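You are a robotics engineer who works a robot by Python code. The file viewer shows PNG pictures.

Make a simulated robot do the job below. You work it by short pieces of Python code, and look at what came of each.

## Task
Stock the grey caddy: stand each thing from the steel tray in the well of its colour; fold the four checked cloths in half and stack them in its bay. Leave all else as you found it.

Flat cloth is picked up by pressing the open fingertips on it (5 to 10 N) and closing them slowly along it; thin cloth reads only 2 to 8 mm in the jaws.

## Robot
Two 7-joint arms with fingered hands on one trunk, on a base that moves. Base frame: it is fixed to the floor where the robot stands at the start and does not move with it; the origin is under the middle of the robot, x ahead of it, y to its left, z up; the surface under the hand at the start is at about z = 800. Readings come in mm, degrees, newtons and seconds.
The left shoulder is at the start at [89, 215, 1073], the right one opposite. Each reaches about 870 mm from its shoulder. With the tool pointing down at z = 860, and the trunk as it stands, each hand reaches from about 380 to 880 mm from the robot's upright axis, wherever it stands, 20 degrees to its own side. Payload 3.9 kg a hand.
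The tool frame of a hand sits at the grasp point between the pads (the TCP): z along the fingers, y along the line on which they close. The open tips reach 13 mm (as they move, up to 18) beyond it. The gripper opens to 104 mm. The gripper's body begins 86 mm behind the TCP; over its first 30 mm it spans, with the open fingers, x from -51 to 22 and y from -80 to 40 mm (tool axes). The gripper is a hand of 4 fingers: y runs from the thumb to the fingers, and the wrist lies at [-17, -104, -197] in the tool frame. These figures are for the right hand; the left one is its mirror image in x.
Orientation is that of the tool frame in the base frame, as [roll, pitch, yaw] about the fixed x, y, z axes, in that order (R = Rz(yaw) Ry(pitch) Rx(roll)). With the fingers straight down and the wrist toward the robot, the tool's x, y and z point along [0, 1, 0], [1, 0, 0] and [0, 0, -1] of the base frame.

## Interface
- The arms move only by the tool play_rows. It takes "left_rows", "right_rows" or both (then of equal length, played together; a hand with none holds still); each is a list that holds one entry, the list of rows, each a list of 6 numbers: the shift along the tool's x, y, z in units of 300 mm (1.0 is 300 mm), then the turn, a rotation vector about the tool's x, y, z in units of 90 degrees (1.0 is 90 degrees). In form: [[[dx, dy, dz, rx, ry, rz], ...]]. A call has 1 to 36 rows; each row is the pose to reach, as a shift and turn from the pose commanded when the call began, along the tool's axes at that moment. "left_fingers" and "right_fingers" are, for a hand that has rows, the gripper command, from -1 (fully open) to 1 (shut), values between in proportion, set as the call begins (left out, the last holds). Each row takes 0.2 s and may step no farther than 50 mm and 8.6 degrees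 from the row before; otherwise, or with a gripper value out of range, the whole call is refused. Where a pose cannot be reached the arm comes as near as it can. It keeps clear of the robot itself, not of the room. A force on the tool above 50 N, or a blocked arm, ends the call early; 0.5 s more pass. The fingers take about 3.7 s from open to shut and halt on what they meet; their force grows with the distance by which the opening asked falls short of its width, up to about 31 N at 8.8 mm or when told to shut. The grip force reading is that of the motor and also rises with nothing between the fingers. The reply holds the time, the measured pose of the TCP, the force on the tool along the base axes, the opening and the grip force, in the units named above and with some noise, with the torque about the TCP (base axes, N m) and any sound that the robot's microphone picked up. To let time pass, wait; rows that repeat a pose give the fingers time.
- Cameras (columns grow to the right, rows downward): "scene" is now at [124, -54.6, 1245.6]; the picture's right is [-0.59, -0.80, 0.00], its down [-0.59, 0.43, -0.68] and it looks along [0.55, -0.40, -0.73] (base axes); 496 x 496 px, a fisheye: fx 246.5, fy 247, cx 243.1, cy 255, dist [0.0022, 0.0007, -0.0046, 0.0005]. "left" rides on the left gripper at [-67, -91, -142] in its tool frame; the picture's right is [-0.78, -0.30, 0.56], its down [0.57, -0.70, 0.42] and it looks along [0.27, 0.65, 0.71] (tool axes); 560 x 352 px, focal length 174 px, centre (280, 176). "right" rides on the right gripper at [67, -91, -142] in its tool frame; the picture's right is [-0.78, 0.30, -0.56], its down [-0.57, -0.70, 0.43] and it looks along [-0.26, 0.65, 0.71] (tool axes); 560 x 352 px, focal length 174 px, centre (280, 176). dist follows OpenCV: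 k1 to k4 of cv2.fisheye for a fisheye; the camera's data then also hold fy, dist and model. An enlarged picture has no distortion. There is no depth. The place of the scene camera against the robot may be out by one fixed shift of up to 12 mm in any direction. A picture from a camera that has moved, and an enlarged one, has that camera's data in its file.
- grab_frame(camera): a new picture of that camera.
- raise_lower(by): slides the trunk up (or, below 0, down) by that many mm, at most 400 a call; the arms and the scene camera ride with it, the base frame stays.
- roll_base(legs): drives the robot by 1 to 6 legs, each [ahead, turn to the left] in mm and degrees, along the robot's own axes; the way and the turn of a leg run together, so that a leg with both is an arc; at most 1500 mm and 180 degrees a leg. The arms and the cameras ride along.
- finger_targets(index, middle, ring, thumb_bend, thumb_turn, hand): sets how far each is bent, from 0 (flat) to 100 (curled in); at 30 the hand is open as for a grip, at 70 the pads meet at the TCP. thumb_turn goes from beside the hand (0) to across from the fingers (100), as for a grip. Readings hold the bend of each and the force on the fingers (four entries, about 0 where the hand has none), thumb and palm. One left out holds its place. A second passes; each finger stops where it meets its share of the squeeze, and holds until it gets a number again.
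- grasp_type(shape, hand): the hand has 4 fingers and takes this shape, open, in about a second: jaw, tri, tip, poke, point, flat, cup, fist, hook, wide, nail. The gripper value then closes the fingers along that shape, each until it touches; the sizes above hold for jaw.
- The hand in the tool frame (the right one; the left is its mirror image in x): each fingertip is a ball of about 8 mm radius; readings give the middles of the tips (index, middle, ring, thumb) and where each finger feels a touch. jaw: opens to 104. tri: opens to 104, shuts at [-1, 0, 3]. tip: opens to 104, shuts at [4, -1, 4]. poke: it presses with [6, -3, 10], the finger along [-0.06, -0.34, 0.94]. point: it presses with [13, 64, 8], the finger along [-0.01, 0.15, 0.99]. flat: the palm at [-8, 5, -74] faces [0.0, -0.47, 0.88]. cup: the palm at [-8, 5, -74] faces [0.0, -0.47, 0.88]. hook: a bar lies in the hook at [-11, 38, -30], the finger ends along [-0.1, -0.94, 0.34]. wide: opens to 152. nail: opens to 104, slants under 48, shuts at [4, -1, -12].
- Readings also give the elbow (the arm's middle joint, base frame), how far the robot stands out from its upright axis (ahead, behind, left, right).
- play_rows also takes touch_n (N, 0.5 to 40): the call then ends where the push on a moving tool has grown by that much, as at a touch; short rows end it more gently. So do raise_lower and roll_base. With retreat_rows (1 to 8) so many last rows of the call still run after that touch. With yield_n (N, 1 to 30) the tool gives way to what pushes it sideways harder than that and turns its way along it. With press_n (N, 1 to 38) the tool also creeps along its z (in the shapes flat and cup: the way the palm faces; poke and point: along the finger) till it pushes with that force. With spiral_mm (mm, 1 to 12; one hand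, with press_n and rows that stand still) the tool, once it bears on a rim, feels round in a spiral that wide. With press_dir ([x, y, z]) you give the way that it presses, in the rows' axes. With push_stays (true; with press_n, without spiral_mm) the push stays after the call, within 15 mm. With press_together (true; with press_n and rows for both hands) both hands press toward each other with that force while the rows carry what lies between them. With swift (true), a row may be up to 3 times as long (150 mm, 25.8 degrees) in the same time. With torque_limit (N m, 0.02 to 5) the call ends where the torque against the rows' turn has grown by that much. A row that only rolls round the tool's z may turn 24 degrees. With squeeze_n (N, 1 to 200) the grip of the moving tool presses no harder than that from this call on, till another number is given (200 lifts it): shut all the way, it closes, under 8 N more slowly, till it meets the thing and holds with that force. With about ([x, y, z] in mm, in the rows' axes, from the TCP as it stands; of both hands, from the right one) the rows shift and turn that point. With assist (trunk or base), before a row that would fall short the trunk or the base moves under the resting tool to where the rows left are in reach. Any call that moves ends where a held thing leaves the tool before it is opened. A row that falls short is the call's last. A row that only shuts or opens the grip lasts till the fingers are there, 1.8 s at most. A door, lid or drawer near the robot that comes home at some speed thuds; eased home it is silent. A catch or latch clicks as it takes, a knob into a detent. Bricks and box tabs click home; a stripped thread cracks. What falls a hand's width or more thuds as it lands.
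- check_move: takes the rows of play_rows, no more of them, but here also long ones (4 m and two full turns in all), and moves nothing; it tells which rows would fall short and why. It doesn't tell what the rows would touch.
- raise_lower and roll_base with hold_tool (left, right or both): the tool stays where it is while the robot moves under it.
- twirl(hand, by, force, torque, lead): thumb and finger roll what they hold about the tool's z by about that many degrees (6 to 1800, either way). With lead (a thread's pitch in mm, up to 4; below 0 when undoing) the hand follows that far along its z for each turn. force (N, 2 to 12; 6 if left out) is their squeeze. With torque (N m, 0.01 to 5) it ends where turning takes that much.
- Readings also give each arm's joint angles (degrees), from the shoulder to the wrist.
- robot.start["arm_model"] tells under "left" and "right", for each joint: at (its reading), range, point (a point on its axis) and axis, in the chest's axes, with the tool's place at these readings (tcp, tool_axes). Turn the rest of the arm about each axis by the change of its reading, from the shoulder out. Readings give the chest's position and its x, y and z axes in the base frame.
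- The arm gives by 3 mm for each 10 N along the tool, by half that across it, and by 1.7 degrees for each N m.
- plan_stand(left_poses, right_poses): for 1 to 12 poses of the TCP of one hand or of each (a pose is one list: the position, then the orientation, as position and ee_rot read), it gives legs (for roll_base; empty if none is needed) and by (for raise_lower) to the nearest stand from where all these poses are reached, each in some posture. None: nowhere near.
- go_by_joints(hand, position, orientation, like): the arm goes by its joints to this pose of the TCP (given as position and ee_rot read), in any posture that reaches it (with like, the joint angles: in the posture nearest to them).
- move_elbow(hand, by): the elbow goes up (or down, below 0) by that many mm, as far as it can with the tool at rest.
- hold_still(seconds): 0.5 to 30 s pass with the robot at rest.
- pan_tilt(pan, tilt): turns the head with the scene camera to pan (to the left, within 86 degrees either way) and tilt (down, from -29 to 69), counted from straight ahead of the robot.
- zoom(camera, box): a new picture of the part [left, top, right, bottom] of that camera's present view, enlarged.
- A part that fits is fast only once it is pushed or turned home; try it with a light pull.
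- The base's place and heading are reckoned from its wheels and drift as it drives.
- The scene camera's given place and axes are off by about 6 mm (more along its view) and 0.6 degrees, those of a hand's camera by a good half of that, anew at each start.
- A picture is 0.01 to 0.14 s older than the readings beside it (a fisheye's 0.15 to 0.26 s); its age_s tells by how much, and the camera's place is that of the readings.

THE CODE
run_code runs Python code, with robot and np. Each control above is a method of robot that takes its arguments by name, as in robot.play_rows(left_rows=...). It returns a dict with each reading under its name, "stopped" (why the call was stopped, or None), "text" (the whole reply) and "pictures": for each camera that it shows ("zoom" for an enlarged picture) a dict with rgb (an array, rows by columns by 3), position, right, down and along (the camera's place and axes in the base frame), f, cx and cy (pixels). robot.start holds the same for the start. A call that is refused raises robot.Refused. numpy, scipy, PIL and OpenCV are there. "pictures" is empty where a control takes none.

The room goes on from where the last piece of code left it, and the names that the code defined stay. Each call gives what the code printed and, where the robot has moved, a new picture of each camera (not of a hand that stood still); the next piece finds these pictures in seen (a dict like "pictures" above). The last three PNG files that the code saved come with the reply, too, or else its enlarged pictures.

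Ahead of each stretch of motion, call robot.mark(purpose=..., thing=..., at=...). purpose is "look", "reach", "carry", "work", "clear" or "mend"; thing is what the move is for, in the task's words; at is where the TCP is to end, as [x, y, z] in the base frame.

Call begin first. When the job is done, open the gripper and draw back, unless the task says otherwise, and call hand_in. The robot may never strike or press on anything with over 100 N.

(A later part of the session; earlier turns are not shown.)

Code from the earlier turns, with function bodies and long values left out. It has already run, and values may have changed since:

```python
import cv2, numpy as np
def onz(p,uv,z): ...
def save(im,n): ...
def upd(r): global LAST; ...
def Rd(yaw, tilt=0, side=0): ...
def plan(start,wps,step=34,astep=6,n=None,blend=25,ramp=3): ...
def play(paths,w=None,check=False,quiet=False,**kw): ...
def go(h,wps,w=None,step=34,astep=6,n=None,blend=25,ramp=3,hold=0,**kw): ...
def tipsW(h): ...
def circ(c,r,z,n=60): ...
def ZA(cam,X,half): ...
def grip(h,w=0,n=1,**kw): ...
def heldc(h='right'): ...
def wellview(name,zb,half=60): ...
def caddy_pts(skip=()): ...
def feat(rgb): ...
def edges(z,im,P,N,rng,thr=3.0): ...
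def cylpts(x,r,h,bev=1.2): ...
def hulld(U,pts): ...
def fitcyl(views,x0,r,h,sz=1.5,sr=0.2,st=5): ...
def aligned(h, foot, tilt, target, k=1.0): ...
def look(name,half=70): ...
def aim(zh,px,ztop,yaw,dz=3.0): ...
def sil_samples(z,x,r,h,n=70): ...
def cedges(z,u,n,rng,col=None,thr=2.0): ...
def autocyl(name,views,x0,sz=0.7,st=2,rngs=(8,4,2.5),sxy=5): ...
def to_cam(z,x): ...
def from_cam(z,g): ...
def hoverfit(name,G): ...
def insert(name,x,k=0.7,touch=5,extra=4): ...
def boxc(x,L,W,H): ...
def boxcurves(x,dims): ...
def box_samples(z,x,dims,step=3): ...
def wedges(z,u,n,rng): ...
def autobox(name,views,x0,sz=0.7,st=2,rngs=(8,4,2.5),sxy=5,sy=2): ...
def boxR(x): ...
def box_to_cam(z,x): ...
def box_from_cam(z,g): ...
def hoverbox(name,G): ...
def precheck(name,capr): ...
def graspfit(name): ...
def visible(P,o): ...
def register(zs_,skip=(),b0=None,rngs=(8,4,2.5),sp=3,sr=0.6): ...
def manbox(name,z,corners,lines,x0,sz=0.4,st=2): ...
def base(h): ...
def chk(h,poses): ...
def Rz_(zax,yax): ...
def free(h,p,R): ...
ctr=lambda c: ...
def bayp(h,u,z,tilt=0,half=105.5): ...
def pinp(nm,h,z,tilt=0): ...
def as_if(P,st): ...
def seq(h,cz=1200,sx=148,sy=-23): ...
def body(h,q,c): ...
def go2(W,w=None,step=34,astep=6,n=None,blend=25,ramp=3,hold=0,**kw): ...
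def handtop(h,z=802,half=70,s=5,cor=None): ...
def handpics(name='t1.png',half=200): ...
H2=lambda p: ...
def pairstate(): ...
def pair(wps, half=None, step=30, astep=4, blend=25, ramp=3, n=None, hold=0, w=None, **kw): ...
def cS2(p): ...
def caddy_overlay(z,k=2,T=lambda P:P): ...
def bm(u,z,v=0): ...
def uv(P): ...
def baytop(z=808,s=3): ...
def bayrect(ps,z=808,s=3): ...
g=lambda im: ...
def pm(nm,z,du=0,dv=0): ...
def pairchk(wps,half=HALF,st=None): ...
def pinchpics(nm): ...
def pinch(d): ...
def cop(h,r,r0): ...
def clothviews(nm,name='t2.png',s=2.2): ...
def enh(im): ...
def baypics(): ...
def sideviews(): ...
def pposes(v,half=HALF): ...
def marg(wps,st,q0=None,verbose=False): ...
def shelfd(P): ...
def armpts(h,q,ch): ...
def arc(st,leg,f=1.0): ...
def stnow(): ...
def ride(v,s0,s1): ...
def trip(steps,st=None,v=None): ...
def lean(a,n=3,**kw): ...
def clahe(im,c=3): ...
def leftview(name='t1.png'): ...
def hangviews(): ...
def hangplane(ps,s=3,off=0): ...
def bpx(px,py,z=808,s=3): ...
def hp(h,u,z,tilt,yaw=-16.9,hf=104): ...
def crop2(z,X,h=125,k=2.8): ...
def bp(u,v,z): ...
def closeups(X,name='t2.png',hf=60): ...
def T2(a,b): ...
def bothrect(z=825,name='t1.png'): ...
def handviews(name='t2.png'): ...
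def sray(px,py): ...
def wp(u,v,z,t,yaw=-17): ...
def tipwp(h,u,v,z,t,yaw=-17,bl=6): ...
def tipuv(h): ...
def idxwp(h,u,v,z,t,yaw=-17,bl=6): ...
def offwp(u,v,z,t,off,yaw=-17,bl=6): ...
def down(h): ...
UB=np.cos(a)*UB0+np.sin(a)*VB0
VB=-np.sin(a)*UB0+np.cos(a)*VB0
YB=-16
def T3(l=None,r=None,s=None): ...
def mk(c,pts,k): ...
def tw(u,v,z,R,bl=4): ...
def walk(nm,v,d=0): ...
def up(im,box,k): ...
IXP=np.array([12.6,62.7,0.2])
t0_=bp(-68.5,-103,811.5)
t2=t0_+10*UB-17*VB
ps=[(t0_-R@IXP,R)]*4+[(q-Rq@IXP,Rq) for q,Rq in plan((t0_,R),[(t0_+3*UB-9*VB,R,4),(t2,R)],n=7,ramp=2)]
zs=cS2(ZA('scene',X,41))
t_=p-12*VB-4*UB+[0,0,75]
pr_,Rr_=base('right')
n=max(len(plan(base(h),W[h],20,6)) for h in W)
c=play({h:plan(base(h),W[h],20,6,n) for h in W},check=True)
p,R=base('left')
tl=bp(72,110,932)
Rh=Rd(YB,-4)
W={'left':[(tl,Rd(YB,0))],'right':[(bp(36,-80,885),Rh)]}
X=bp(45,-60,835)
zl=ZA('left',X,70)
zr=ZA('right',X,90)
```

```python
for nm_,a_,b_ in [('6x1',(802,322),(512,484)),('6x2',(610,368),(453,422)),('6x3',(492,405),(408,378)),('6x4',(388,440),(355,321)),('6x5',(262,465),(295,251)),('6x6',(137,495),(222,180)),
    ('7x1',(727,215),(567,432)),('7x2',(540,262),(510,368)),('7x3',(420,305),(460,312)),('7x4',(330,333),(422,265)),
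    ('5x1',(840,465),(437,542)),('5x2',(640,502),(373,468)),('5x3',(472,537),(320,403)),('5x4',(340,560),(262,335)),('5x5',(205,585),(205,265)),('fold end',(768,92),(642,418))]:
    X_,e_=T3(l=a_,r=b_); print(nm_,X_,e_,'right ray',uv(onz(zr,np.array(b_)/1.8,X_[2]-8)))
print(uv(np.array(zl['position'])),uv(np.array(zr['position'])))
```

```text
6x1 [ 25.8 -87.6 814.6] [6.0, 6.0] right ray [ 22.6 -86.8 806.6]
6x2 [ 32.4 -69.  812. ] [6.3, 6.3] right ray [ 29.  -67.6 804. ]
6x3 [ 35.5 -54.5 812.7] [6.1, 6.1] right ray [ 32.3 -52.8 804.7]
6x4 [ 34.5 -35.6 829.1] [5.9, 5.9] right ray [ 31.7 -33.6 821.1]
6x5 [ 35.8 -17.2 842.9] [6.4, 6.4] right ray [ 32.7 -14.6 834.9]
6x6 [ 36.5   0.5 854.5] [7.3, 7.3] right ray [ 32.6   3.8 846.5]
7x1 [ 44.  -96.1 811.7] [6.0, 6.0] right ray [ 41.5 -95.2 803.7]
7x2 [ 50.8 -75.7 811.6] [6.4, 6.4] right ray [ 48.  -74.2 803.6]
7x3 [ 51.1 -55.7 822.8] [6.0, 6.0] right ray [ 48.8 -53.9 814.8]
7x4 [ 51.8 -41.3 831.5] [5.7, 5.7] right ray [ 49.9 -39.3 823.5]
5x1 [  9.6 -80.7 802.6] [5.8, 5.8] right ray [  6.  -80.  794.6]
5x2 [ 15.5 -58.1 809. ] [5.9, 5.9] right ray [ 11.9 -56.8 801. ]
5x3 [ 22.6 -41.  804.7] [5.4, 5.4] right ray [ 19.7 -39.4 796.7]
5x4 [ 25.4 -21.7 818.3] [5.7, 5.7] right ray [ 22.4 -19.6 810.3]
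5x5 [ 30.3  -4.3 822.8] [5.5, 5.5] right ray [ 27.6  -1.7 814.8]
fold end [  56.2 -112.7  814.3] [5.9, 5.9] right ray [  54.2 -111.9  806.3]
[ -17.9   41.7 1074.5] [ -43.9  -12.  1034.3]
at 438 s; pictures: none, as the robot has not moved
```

```python
tl=bp(48,98,972); Rl=Rd(YB,14)
robot.mark(purpose='mend',thing='orange checked cloth',at=[float(x) for x in tl])
w_=tl+Rl@np.array([17,-104,-197]); print(w_,0.989*w_[0]-0.151*w_[1])
r=go('left',[(tl,Rl)],n=8,hold=1)
save(baytop(),'t1.png'); bothrect(835,'t2.png')
X=bp(40,-50,835)
zl=ZA('left',X,60); zr=ZA('right',X,90)
save(np.vstack([mk(zl,[],1.8),mk(zr,[],1.8)]),'t3.png')
```

```text
[ 627.34 -286.09 1137.99] 663.6401394096765
t 439.7 stopped: None
left pos [765.6, -343.8, 972.2] rot [166.4, -0.1, 73.8] F [0.4, 0.0, -0.3] T [-0.01, 0.03, -0.03] w 0.0 gf 31.7
   tips [[-7.2, 3.5, 3.4], [10.8, 1.2, 3.3], [30.6, -6.4, -64.2], [1.6, -8.8, 2.8]] ff [0.0, 0.0, 0.0, 0.0, 0.0, 0.0] q [35.6, 19.9, -59.5, 82.7, -10.0, -73.4, 83.7] elbow [566.0, 55.2, 1147.8]
at 440 s; pictures: scene, left, t1.png, t2.png, t3.png
```

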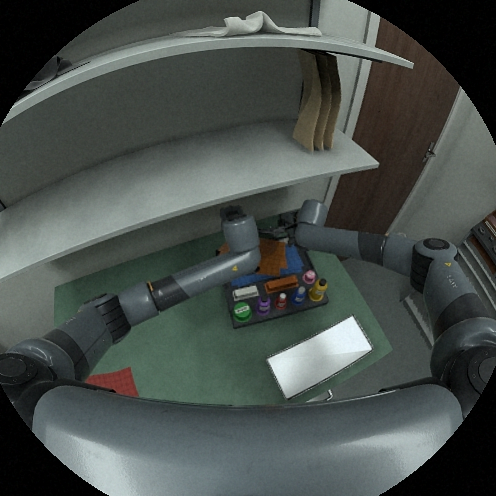

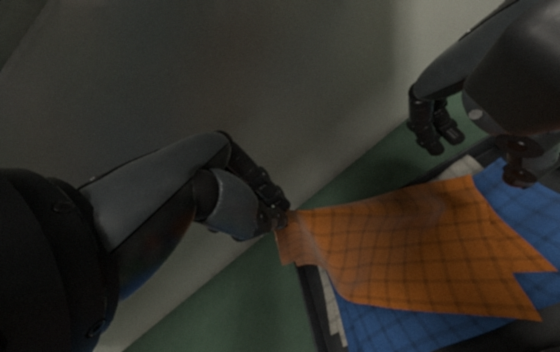

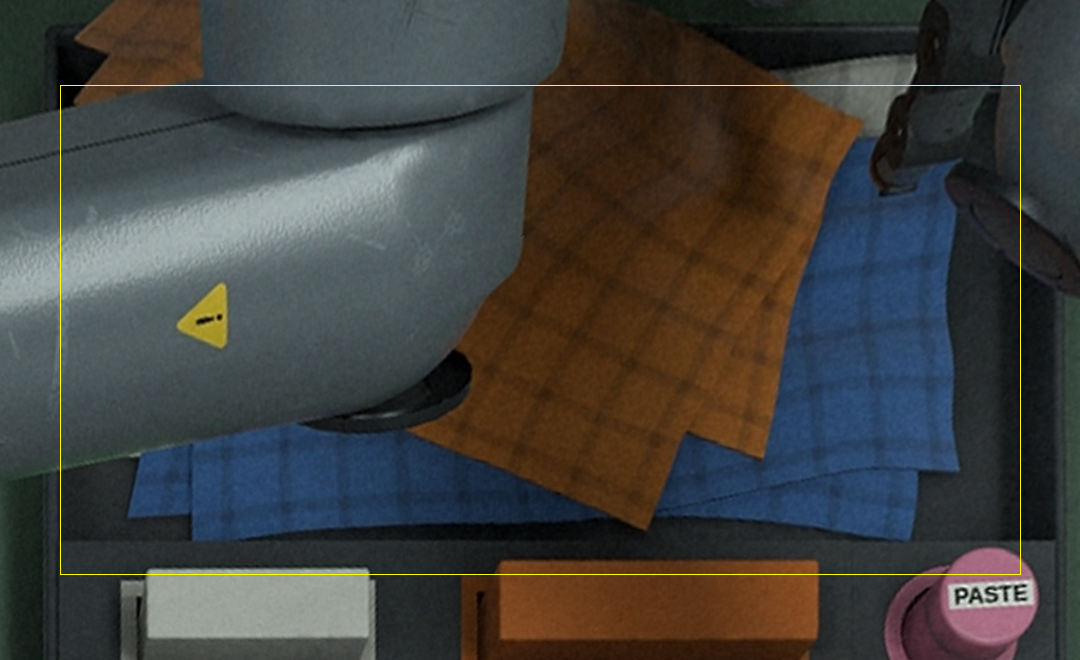

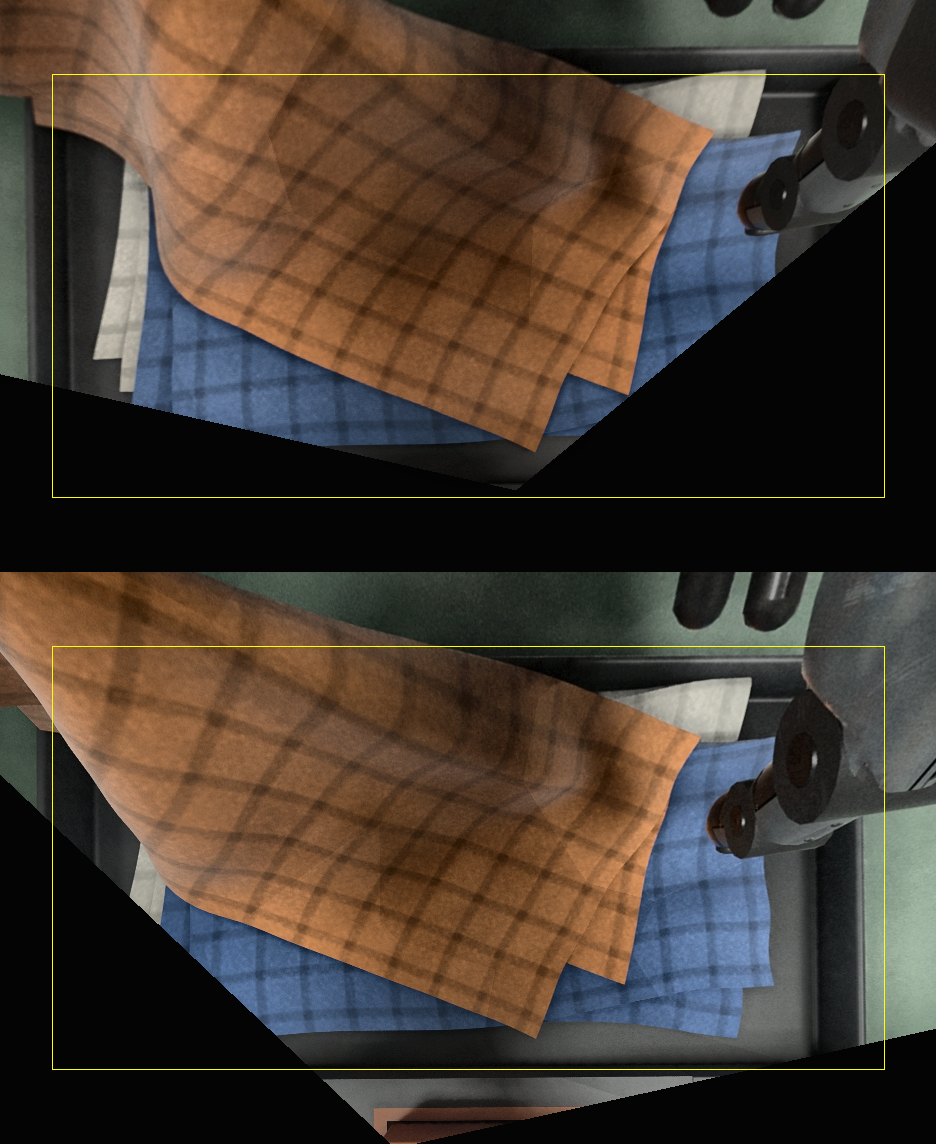

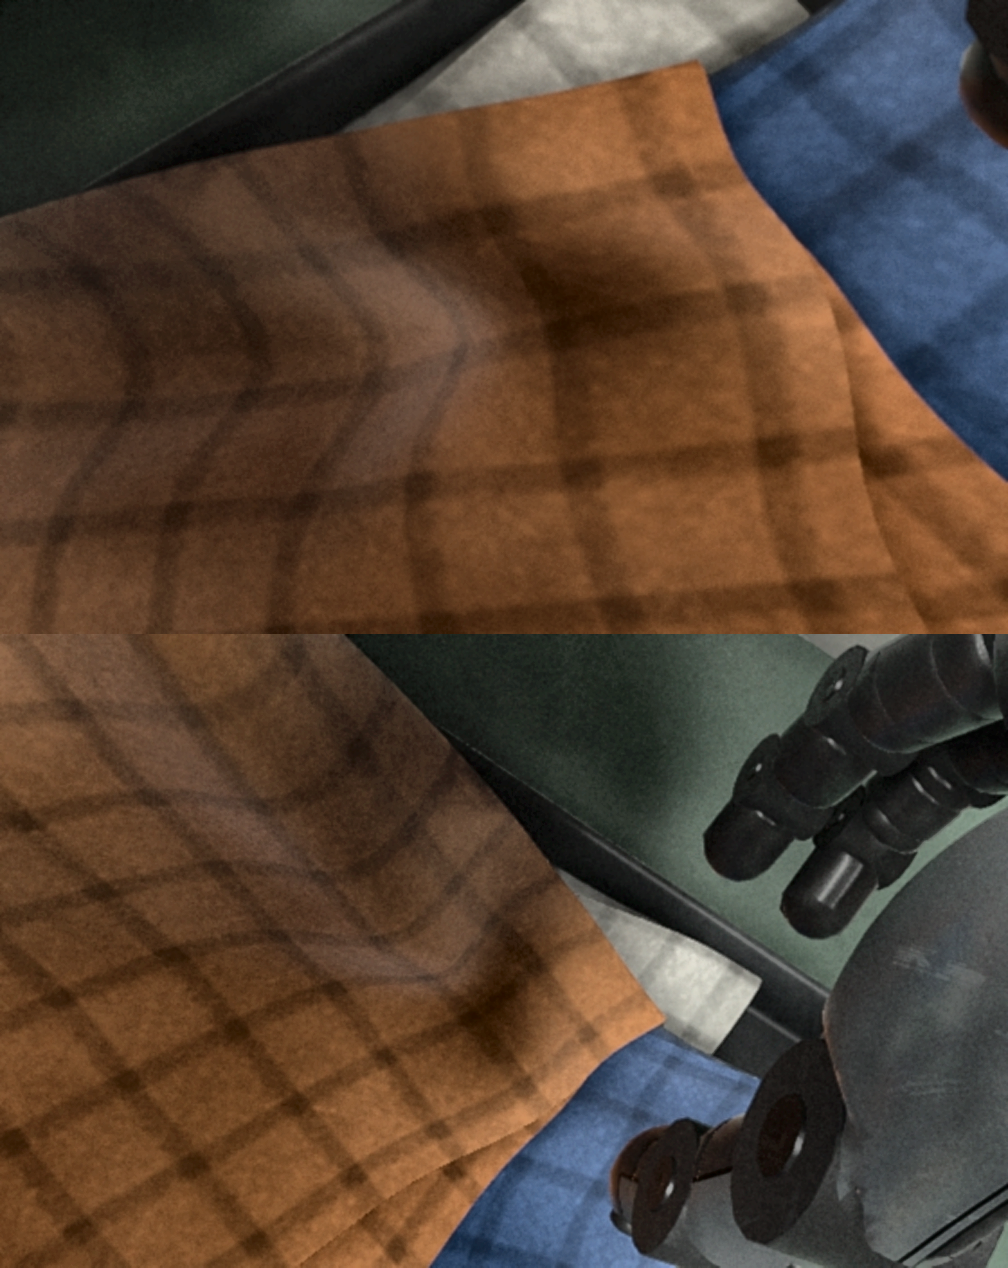

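```python
for nm_,a_,b_ in [('6x1',(745,295),(520,452)),('6x2',(560,330),(470,388)),('6x3',(455,358),(455,338)),('6x4',(372,378),(385,306)),('6x5',(255,392),(310,241)),('6x6',(130,405),(270,174)),
    ('7x1',(670,185),(585,402)),('7x2',(492,220),(530,335)),('7x3',(385,238),(503,286)),('7x4',(315,243),(458,251)),('7x5',(205,258),(420,186)),
    ('e3',(345,135),(553,231)),('e4',(235,158),(512,176)),('e5',(130,185),(465,124)),
    ('5x1',(772,452),(440,497)),('5x2',(582,470),(380,421)),('5x3',(418,483),(330,361)),('5x4',(300,503),(282,301)),('5x5',(175,515),(225,234)),('fold end',(700,62),(664,387))]:
    X_,e_=T3(l=a_,r=b_); print(nm_,X_,e_)
print(uv(np.array(zl['position'])),uv(np.array(zr['position'])))
zs=cS2(ZA('scene',bp(40,-50,835),41))
save(mk(zs,[],2),'t1.png'); save(mk(zr,[],1.8),'t2.png')
```

```text
6x1 [ -2.1 -44.7 905.7] [3.2, 3.2]
6x2 [  7.8 -37.  891. ] [4.2, 4.2]
6x3 [ 26.6 -37.5 854.1] [3.7, 3.7]
6x4 [ 13.4 -20.8 887.6] [4.3, 4.3]
6x5 [  9.7  -7.2 904.7] [4.4, 4.4]
6x6 [ 17.9   2.5 897.8] [4.7, 4.7]
7x1 [  8.1 -48.8 908.2] [3.9, 3.9]
7x2 [ 17.8 -39.9 897.1] [4.7, 4.7]
7x3 [ 29.1 -35.5 882.4] [4.8, 4.8]
7x4 [ 21.  -23.9 903.4] [5.2, 5.2]
7x5 [ 28.4 -15.1 898.9] [4.8, 4.8]
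e3 [ 34.3 -36.2 898. ] [4.3, 4.3]
e4 [ 40.1 -26.7 895.6] [4.4, 4.4]
e5 [ 44.2 -16.  894.7] [4.8, 4.8]
5x1 [ -6.3 -43.3 880.7] [3.3, 3.3]
5x2 [ -0.2 -30.2 879.2] [3.5, 3.5]
5x3 [  5.6 -18.7 876.8] [4.7, 4.7]
5x4 [ 11.2  -8.2 872.2] [4.5, 4.5]
5x5 [ 14.8   4.2 875.5] [4.6, 4.6]
fold end [  8.5 -52.2 925.4] [3.8, 3.8]
[ -73.6   30.  1088.9] [ -43.8  -12.  1034.2]
at 440 s; pictures: t1.png, t2.png
```

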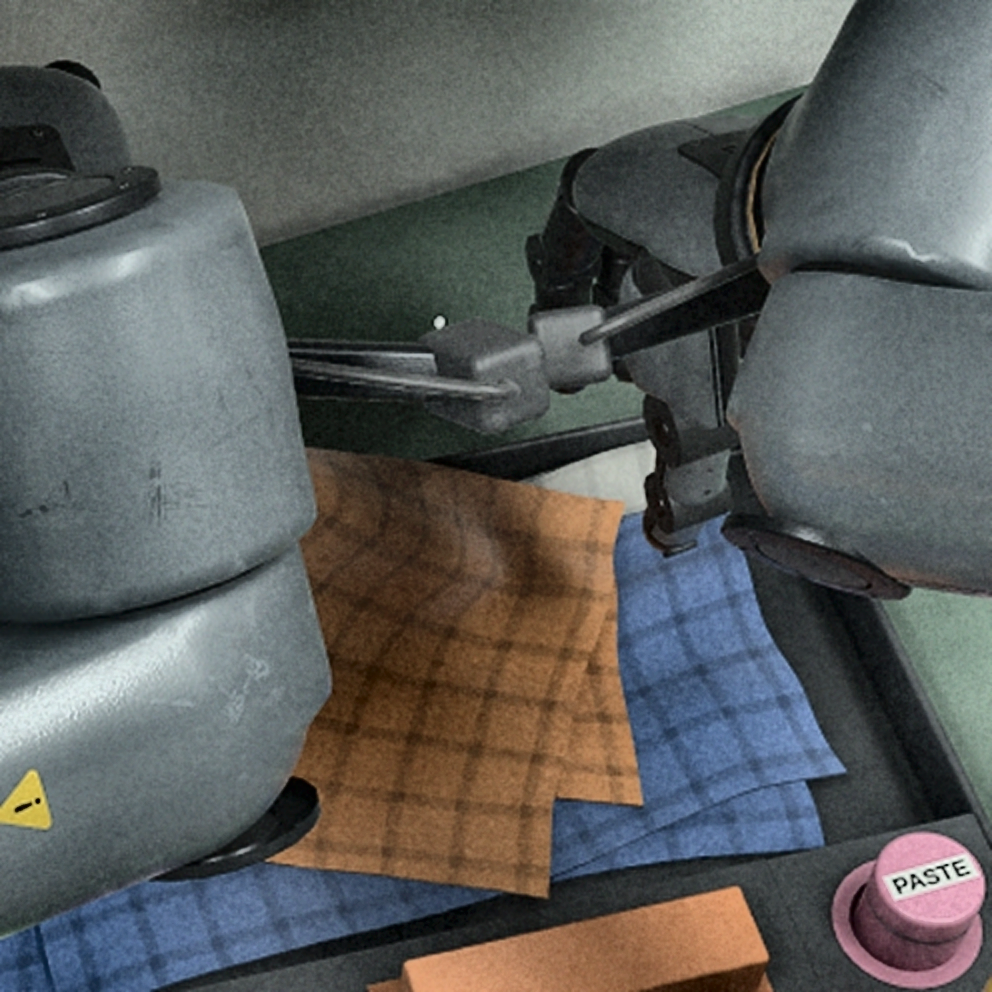

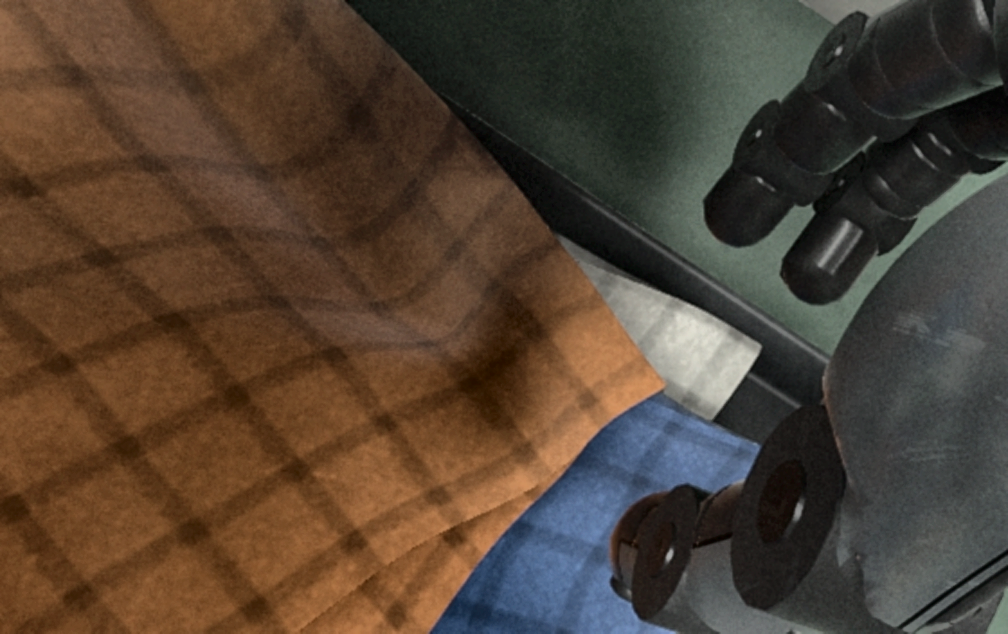

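```python
acc=np.mean([cS2(ZA('scene',bp(40,-50,835),41))['rgb'].astype(float) for i in range(6)],0).astype(np.uint8)
zs=cS2(ZA('scene',bp(40,-50,835),41)); 
save(clahe(g(up(acc,(150,210,330,350),5.5)),3),'t1.png')
```

```text
at 440 s; pictures: t1.png
```

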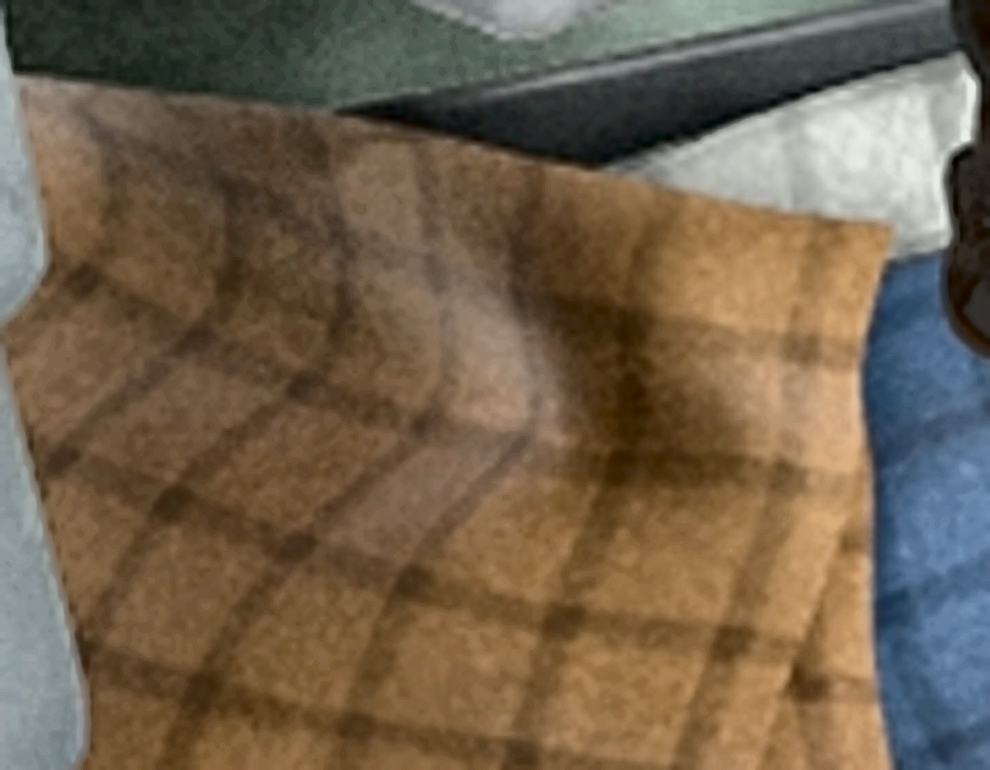

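```python
S_=lambda a: (np.array(a)/5.5+[150,210])*2
for nm_,a_,b_ in [('6x1',(785,475),(520,452)),('6x2',(618,468),(470,388)),('6x3',(525,440),(450,343)),('6x4',(425,420),(385,306)),('6x5',(300,385),(310,241)),('6x6',(195,340),(262,170)),
    ('7x1',(803,347),(585,402)),('7x2',(633,322),(530,335)),('7x3',(520,295),(503,286)),('7x4',(432,268),(458,251)),('7x5',(340,240),(420,186)),
    ('e3',(545,165),(553,231)),('e4',(420,130),(512,176)),('e5',(320,115),(465,124)),
    ('5x1',(735,642),(440,497)),('5x2',(560,620),(380,421)),('5x3',(410,580),(330,355)),('5x4',(297,545),(280,301)),('5x5',(175,500),(220,234)),('fold end',(892,228),(664,387))]:
    X_,e_=T3(s=S_(a_),r=b_); print(nm_,X_,e_,'right ray',uv(onz(zr,np.array(b_)/1.8,X_[2]-12)))
```

```text
6x1 [ 12.1 -65.6 847.8] [3.5, 3.5] right ray [ 16.5 -65.4 835.8]
6x2 [ 17.4 -49.3 848.5] [2.1, 2.1] right ray [ 22.3 -49.6 836.5]
6x3 [ 22.4 -40.6 850.3] [1.4, 1.4] right ray [ 27.5 -41.2 838.3]
6x4 [ 15.  -24.9 869.6] [1.2, 1.2] right ray [ 20.1 -24.9 857.6]
6x5 [ 12.1  -9.  885.2] [0.7, 0.7] right ray [ 17.3  -8.2 873.2]
6x6 [ 14.6   2.2 893.3] [0.2, 0.2] right ray [ 19.8   3.5 881.3]
7x1 [ 26.8 -72.6 849.9] [3.6, 3.6] right ray [ 31.9 -72.7 837.9]
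7x2 [ 26.1 -51.6 864.1] [2.6, 2.6] right ray [ 32.3 -51.9 852.1]
7x3 [ 30.4 -40.9 867. ] [1.4, 1.4] right ray [ 36.7 -41.8 855. ]
7x4 [ 24.6 -28.2 883.2] [0.4, 0.4] right ray [ 30.4 -29.1 871.2]
7x5 [ 26.7 -17.4 889.9] [1.1, 1.1] right ray [ 33.6 -17.2 877.9]
e3 [ 30.8 -40.  891.9] [2.7, 2.7] right ray [ 39.4 -40.4 879.9]
e4 [ 32.5 -27.5 898.6] [0.9, 0.9] right ray [ 40.2 -28.4 886.6]
e5 [ 33.4 -16.7 902.9] [0.4, 0.4] right ray [ 41.  -17.  890.9]
5x1 [  1.3 -58.6 833.1] [2.9, 2.9] right ray [  4.8 -58.4 821.1]
5x2 [  6.6 -39.7 837.7] [2.5, 2.5] right ray [ 10.9 -39.  825.7]
5x3 [ 10.3 -23.6 846.1] [1.5, 1.5] right ray [ 14.8 -23.  834.1]
5x4 [ 11.3 -10.5 856. ] [1.0, 1.0] right ray [ 15.8  -9.7 844. ]
5x5 [ 12.4   3.3 867.4] [0.4, 0.4] right ray [ 16.8   4.7 855.4]
fold end [ 40.7 -88.4 847.6] [3.8, 3.8] right ray [ 45.6 -88.9 835.6]
at 440 s; pictures: none, as the robot has not moved
```

```python
MR=np.array([-11,12.5,4.2])
Rr=Rd(-20,-30,12); R2=Rd(-20,-42,12)
pr=bp(-43,-127,824)-Rr@MR
ps=plan(base('right'),[(pr+[0,0,35]+10*UB,Rr,20),(pr,Rr)],step=20,astep=5)
print(len(ps))
c=play({'right':ps+[(bp(-43,-127,809)-Rr@MR,Rr),(bp(-62,-121,809)-R2@MR,R2)]},check=True)
p_=bp(-62,-121,809)-R2@MR
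print([uv(p_+R2@np.array(q)) for q in ([0,-12,3],[0,-25,-12],[0,-45,-40],[-30,10,-30],[9,12,4])])
if 'every row is in reach' in c['text']:
    robot.mark(purpose='mend',thing='blue checked cloth',at=[float(x) for x in pr])
    r=play({'right':ps+[ps[-1]]*2},w=8)
    print([uv(t) for t in tipsW('right')])
    X=tipsW('right')[1]*[1,1,0]+[0,0,802]
    zr=ZA('right',X,70); zs=cS2(ZA('scene',X,41))
    save(mk(zr,[X],1.8),'t1.png'); save(mk(zs,[X],2),'t2.png')
```

```text
11
every row is in reach
right fingertips at the last pose, as now bent (base frame): [[624.0, -511.0, 799.0], [613.0, -529.0, 796.0], [608.0, -559.0, 861.0], [573.0, -502.0, 843.0]]
[array([ -77.1, -109.4,  828. ]), array([ -77.2, -112.5,  847.6]), array([ -74.1, -118.6,  881.3]), array([ -46. , -147.9,  832.6]), array([ -58.1, -101.7,  812.6])]
t 442.7 stopped: None
right pos [613.3, -522.5, 835.8] rot [-149.9, -10.2, 64.0] F [-0.3, -1.0, 0.4] T [0.14, -0.03, 0.0] w 7.2 gf 0.1
   tips [[8.2, 12.0, 3.8], [-11.0, 11.0, 3.8], [-30.9, -7.3, -54.0], [-0.1, -12.7, 3.1]] ff [0.1, 0.1, 0.1, 0.0, 0.1, 0.0] q [55.6, 37.2, -83.9, 57.8, 87.5, -46.8, 26.1] elbow [309.8, -505.1, 1245.0]
[array([ -39.2, -107.9,  828.1]), array([ -43.4, -126.4,  825.2]), array([ -35.7, -158.3,  879.9]), array([ -61.8, -114.5,  839.4])]
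at 443 s; pictures: scene, right, t1.png, t2.png
```

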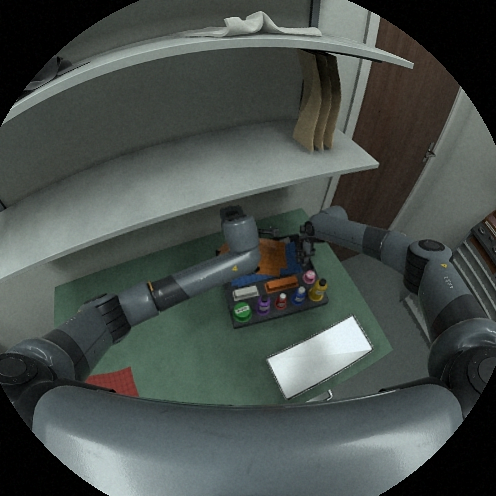

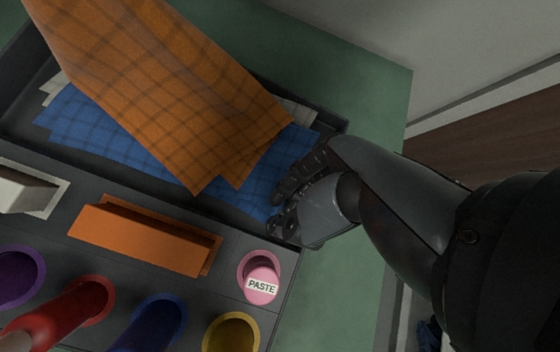

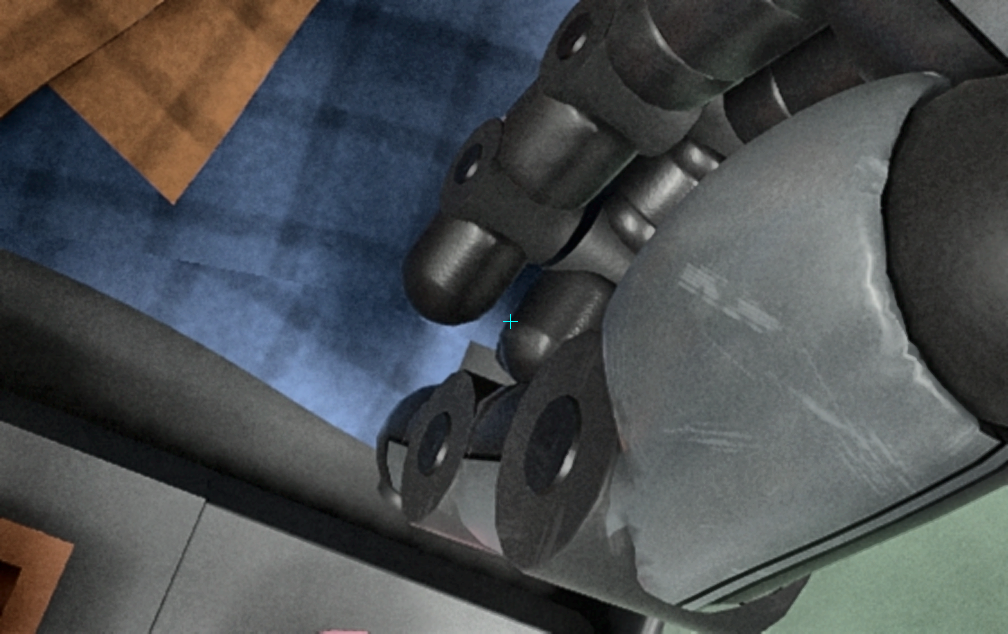

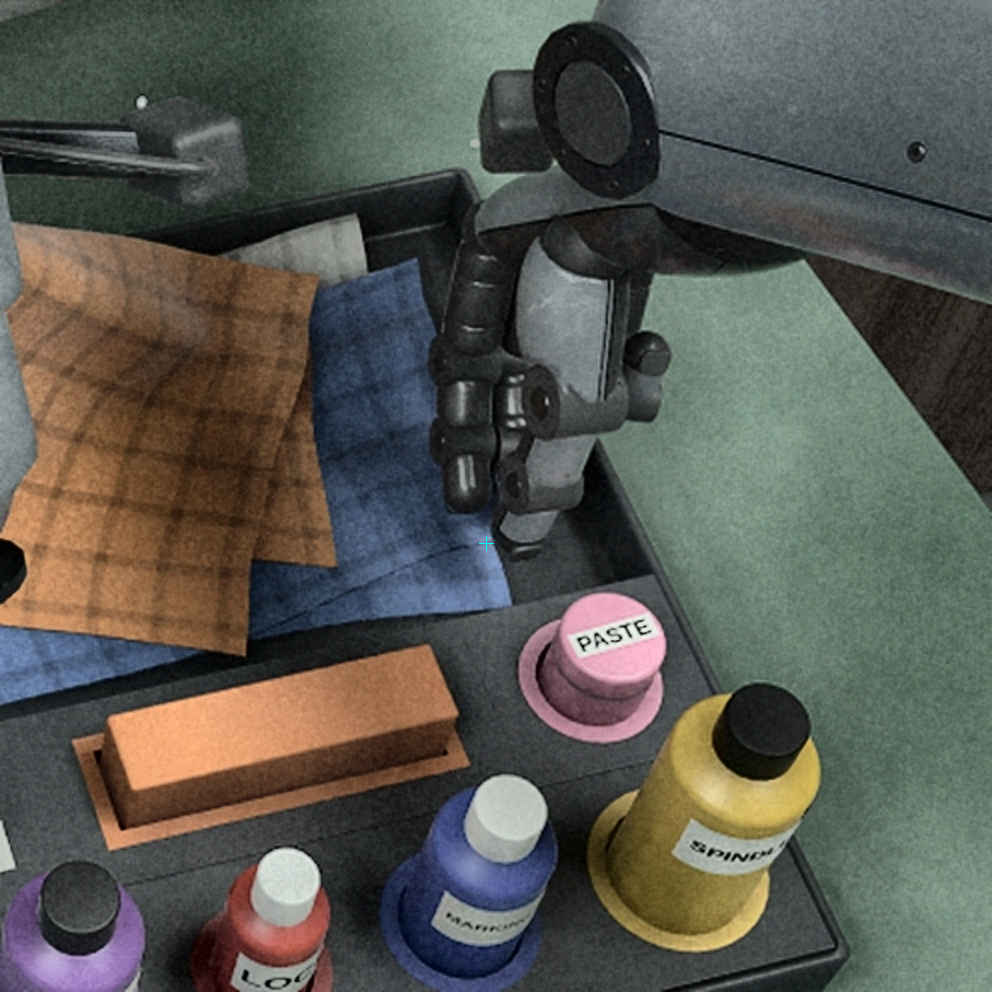

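```python
p,R=base('right'); MR=np.array([-11,11.5,3.8])
t0_=bp(-42,-126.5,811.5); t2=t0_-18*UB+6*VB; R2=Rd(-20,-42,12)
robot.mark(purpose='mend',thing='blue checked cloth',at=[float(x) for x in t2-R2@MR])
r=go('right',[(t0_-R@MR,R)],n=4,ramp=2,touch_n=4); 
ps=[(t0_-R@MR,R)]*4+[(q-Rq@MR,Rq) for q,Rq in plan((t0_,R),[(t2,R2)],n=8,ramp=2)]
if r['stopped'] is None:
    r=play({'right':ps},press_n=2.5,press_dir=down('right'))
print([uv(t) for t in tipsW('right')],r.get('right_touch'))
X=bp(-50,-118,805)
zr=ZA('right',X,80); zs=cS2(ZA('scene',X,41))
save(mk(zr,[],1.8),'t1.png'); save(baytop(),'t2.png'); bothrect(805,'t3.png')
```

```text
t 443.9 stopped: None
right pos [614.5, -522.1, 824.0] rot [-149.5, -10.0, 63.9] F [-0.5, -0.5, 3.7] T [-0.03, -0.07, -0.01] w 7.2 gf 0.0
   tips [[8.2, 12.0, 3.8], [-11.0, 11.0, 3.8], [-30.9, -7.3, -54.0], [-0.1, -12.7, 3.1]] ff [0.1, 0.0, 2.9, 0.0, 0.1, 0.0] q [54.9, 33.9, -83.3, 52.4, 88.5, -46.9, 23.1] elbow [318.2, -493.1, 1236.1]
t 447.0 stopped: None
right pos [603.9, -514.0, 831.0] rot [-137.9, -8.4, 62.0] F [0.4, 0.0, 5.5] T [-0.14, -0.18, 0.02] w 7.2 gf 0.1
   tips [[8.2, 12.0, 3.8], [-11.0, 11.0, 3.8], [-30.9, -7.3, -54.0], [-0.1, -12.7, 3.1]] ff [0.1, 0.0, 5.1, 0.1, 0.0, 0.0] q [58.1, 19.8, -79.5, 27.6, 95.4, -62.1, 11.1] elbow [366.1, -437.9, 1228.1]
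[array([ -52.4, -102.2,  821.4]), array([ -57.1, -120.7,  819.3]), array([ -38.3, -153.1,  871. ]), array([ -72.1, -108.9,  837.1])] [None, None, [-35.3, 30.4, -28.5], None]
at 447 s; pictures: scene, right, t1.png, t2.png, t3.png
```

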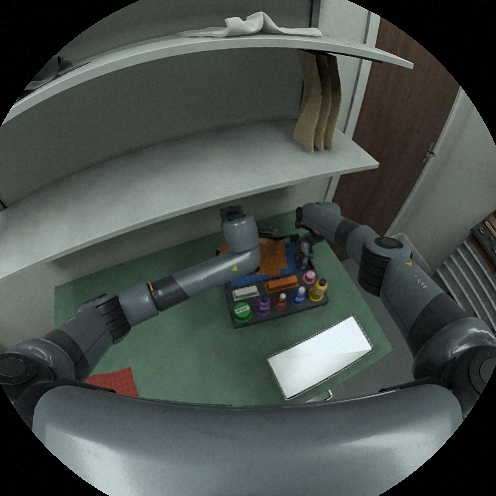

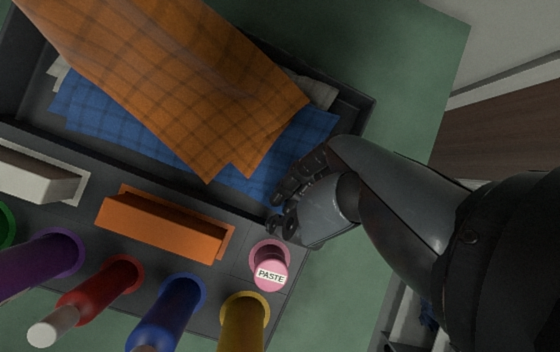

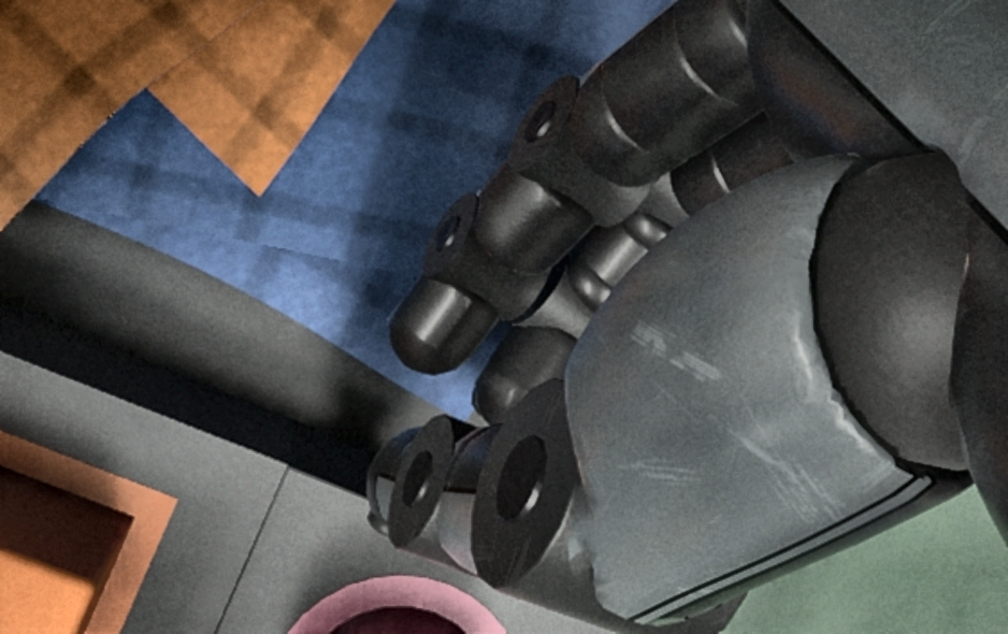

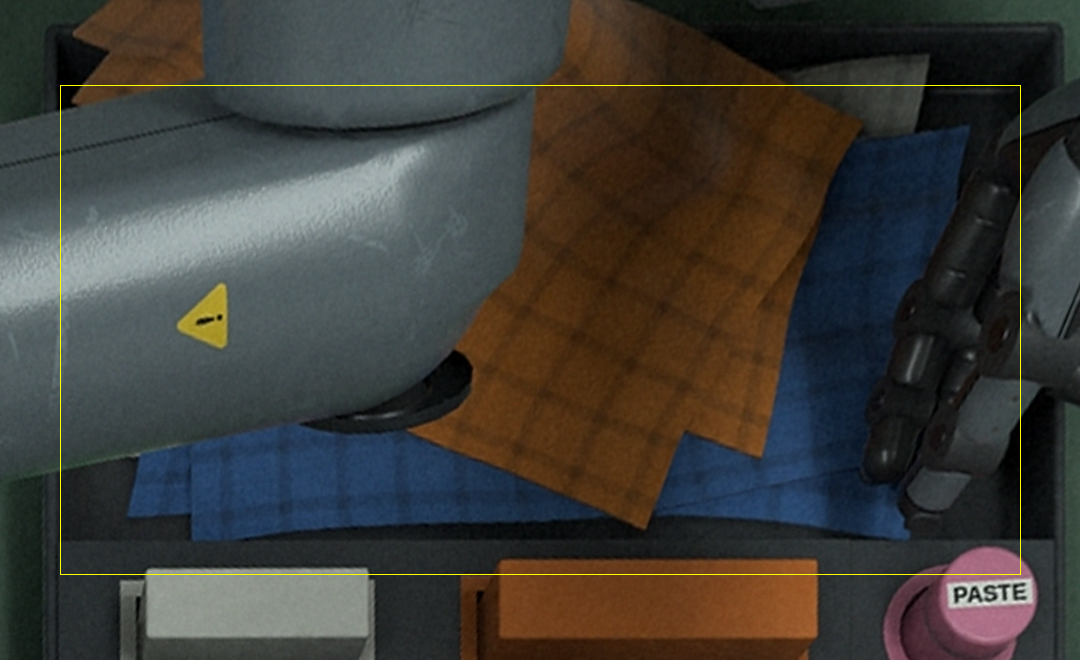

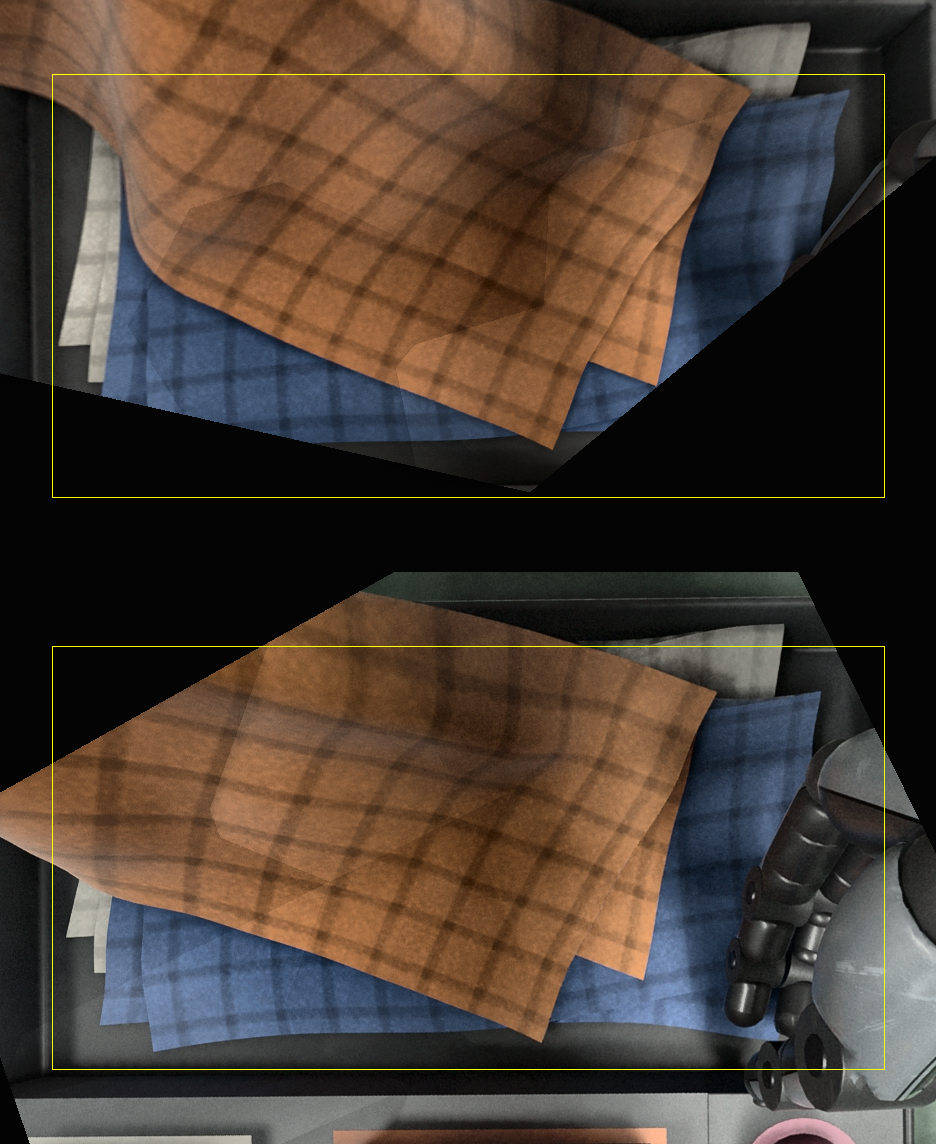

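```python
Rr=Rd(-28,-36); IXP=np.array([12.7,62.7,0.2])
pr=bp(-42,-126.5,848)-Rr@IXP
p,R=base('right')
robot.mark(purpose='mend',thing='blue checked cloth',at=[float(x) for x in pr])
r=go('right',[(p+[0,0,30],R,15),(pr,Rr)],step=20,astep=5,quiet=True)
r=upd(robot.grasp_type(shape='point',hand='right')); print(r['right_fingertips'],r['right_bend'])
pr=bp(-42,-126.5,817)-Rr@IXP
r=go('right',[(pr,Rr)],n=5,ramp=2,hold=2)
print([uv(t) for t in tipsW('right')], r.get('right_mean force'),r['right_bend'])
X=tipsW('right')[0]*[1,1,0]+[0,0,802]
zr=ZA('right',X,60); zs=cS2(ZA('scene',X,41))
save(mk(zr,[X],1.8),'t1.png'); save(mk(zs,[X],2),'t2.png')
```

```text
[[12.7, 64.5, -1.2], [-10.9, -7.0, -54.2], [-30.9, -10.9, -55.9], [20.2, 32.8, -26.4]] [29.0, 98.0, 96.0, 94.0, 83.0]
t 451.9 stopped: None
right pos [567.2, -522.7, 854.1] rot [-144.0, 0.0, 61.8] F [-0.8, -0.9, 0.4] T [0.13, -0.1, -0.02] w 96.0 gf 0.1
   tips [[12.1, 62.8, -1.8], [-11.0, -7.3, -55.5], [-30.1, -10.3, -62.9], [19.1, 29.9, -25.7]] ff [0.0, 0.0, 0.0, 0.1, 0.0, 0.1] q [58.3, 44.3, -89.6, 72.1, 78.9, -55.3, 41.8] elbow [292.8, -527.0, 1269.1]
[array([ -40.3, -128. ,  818.6]), array([ -69.8, -145.2,  903.3]), array([ -72. , -164.3,  911. ]), array([ -51.1, -118.5,  857.3])] [-0.73, -1.05, 0.41] [30.0, 100.0, 100.0, 100.0, 87.0]
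at 452 s; pictures: scene, right, t1.png, t2.png
```

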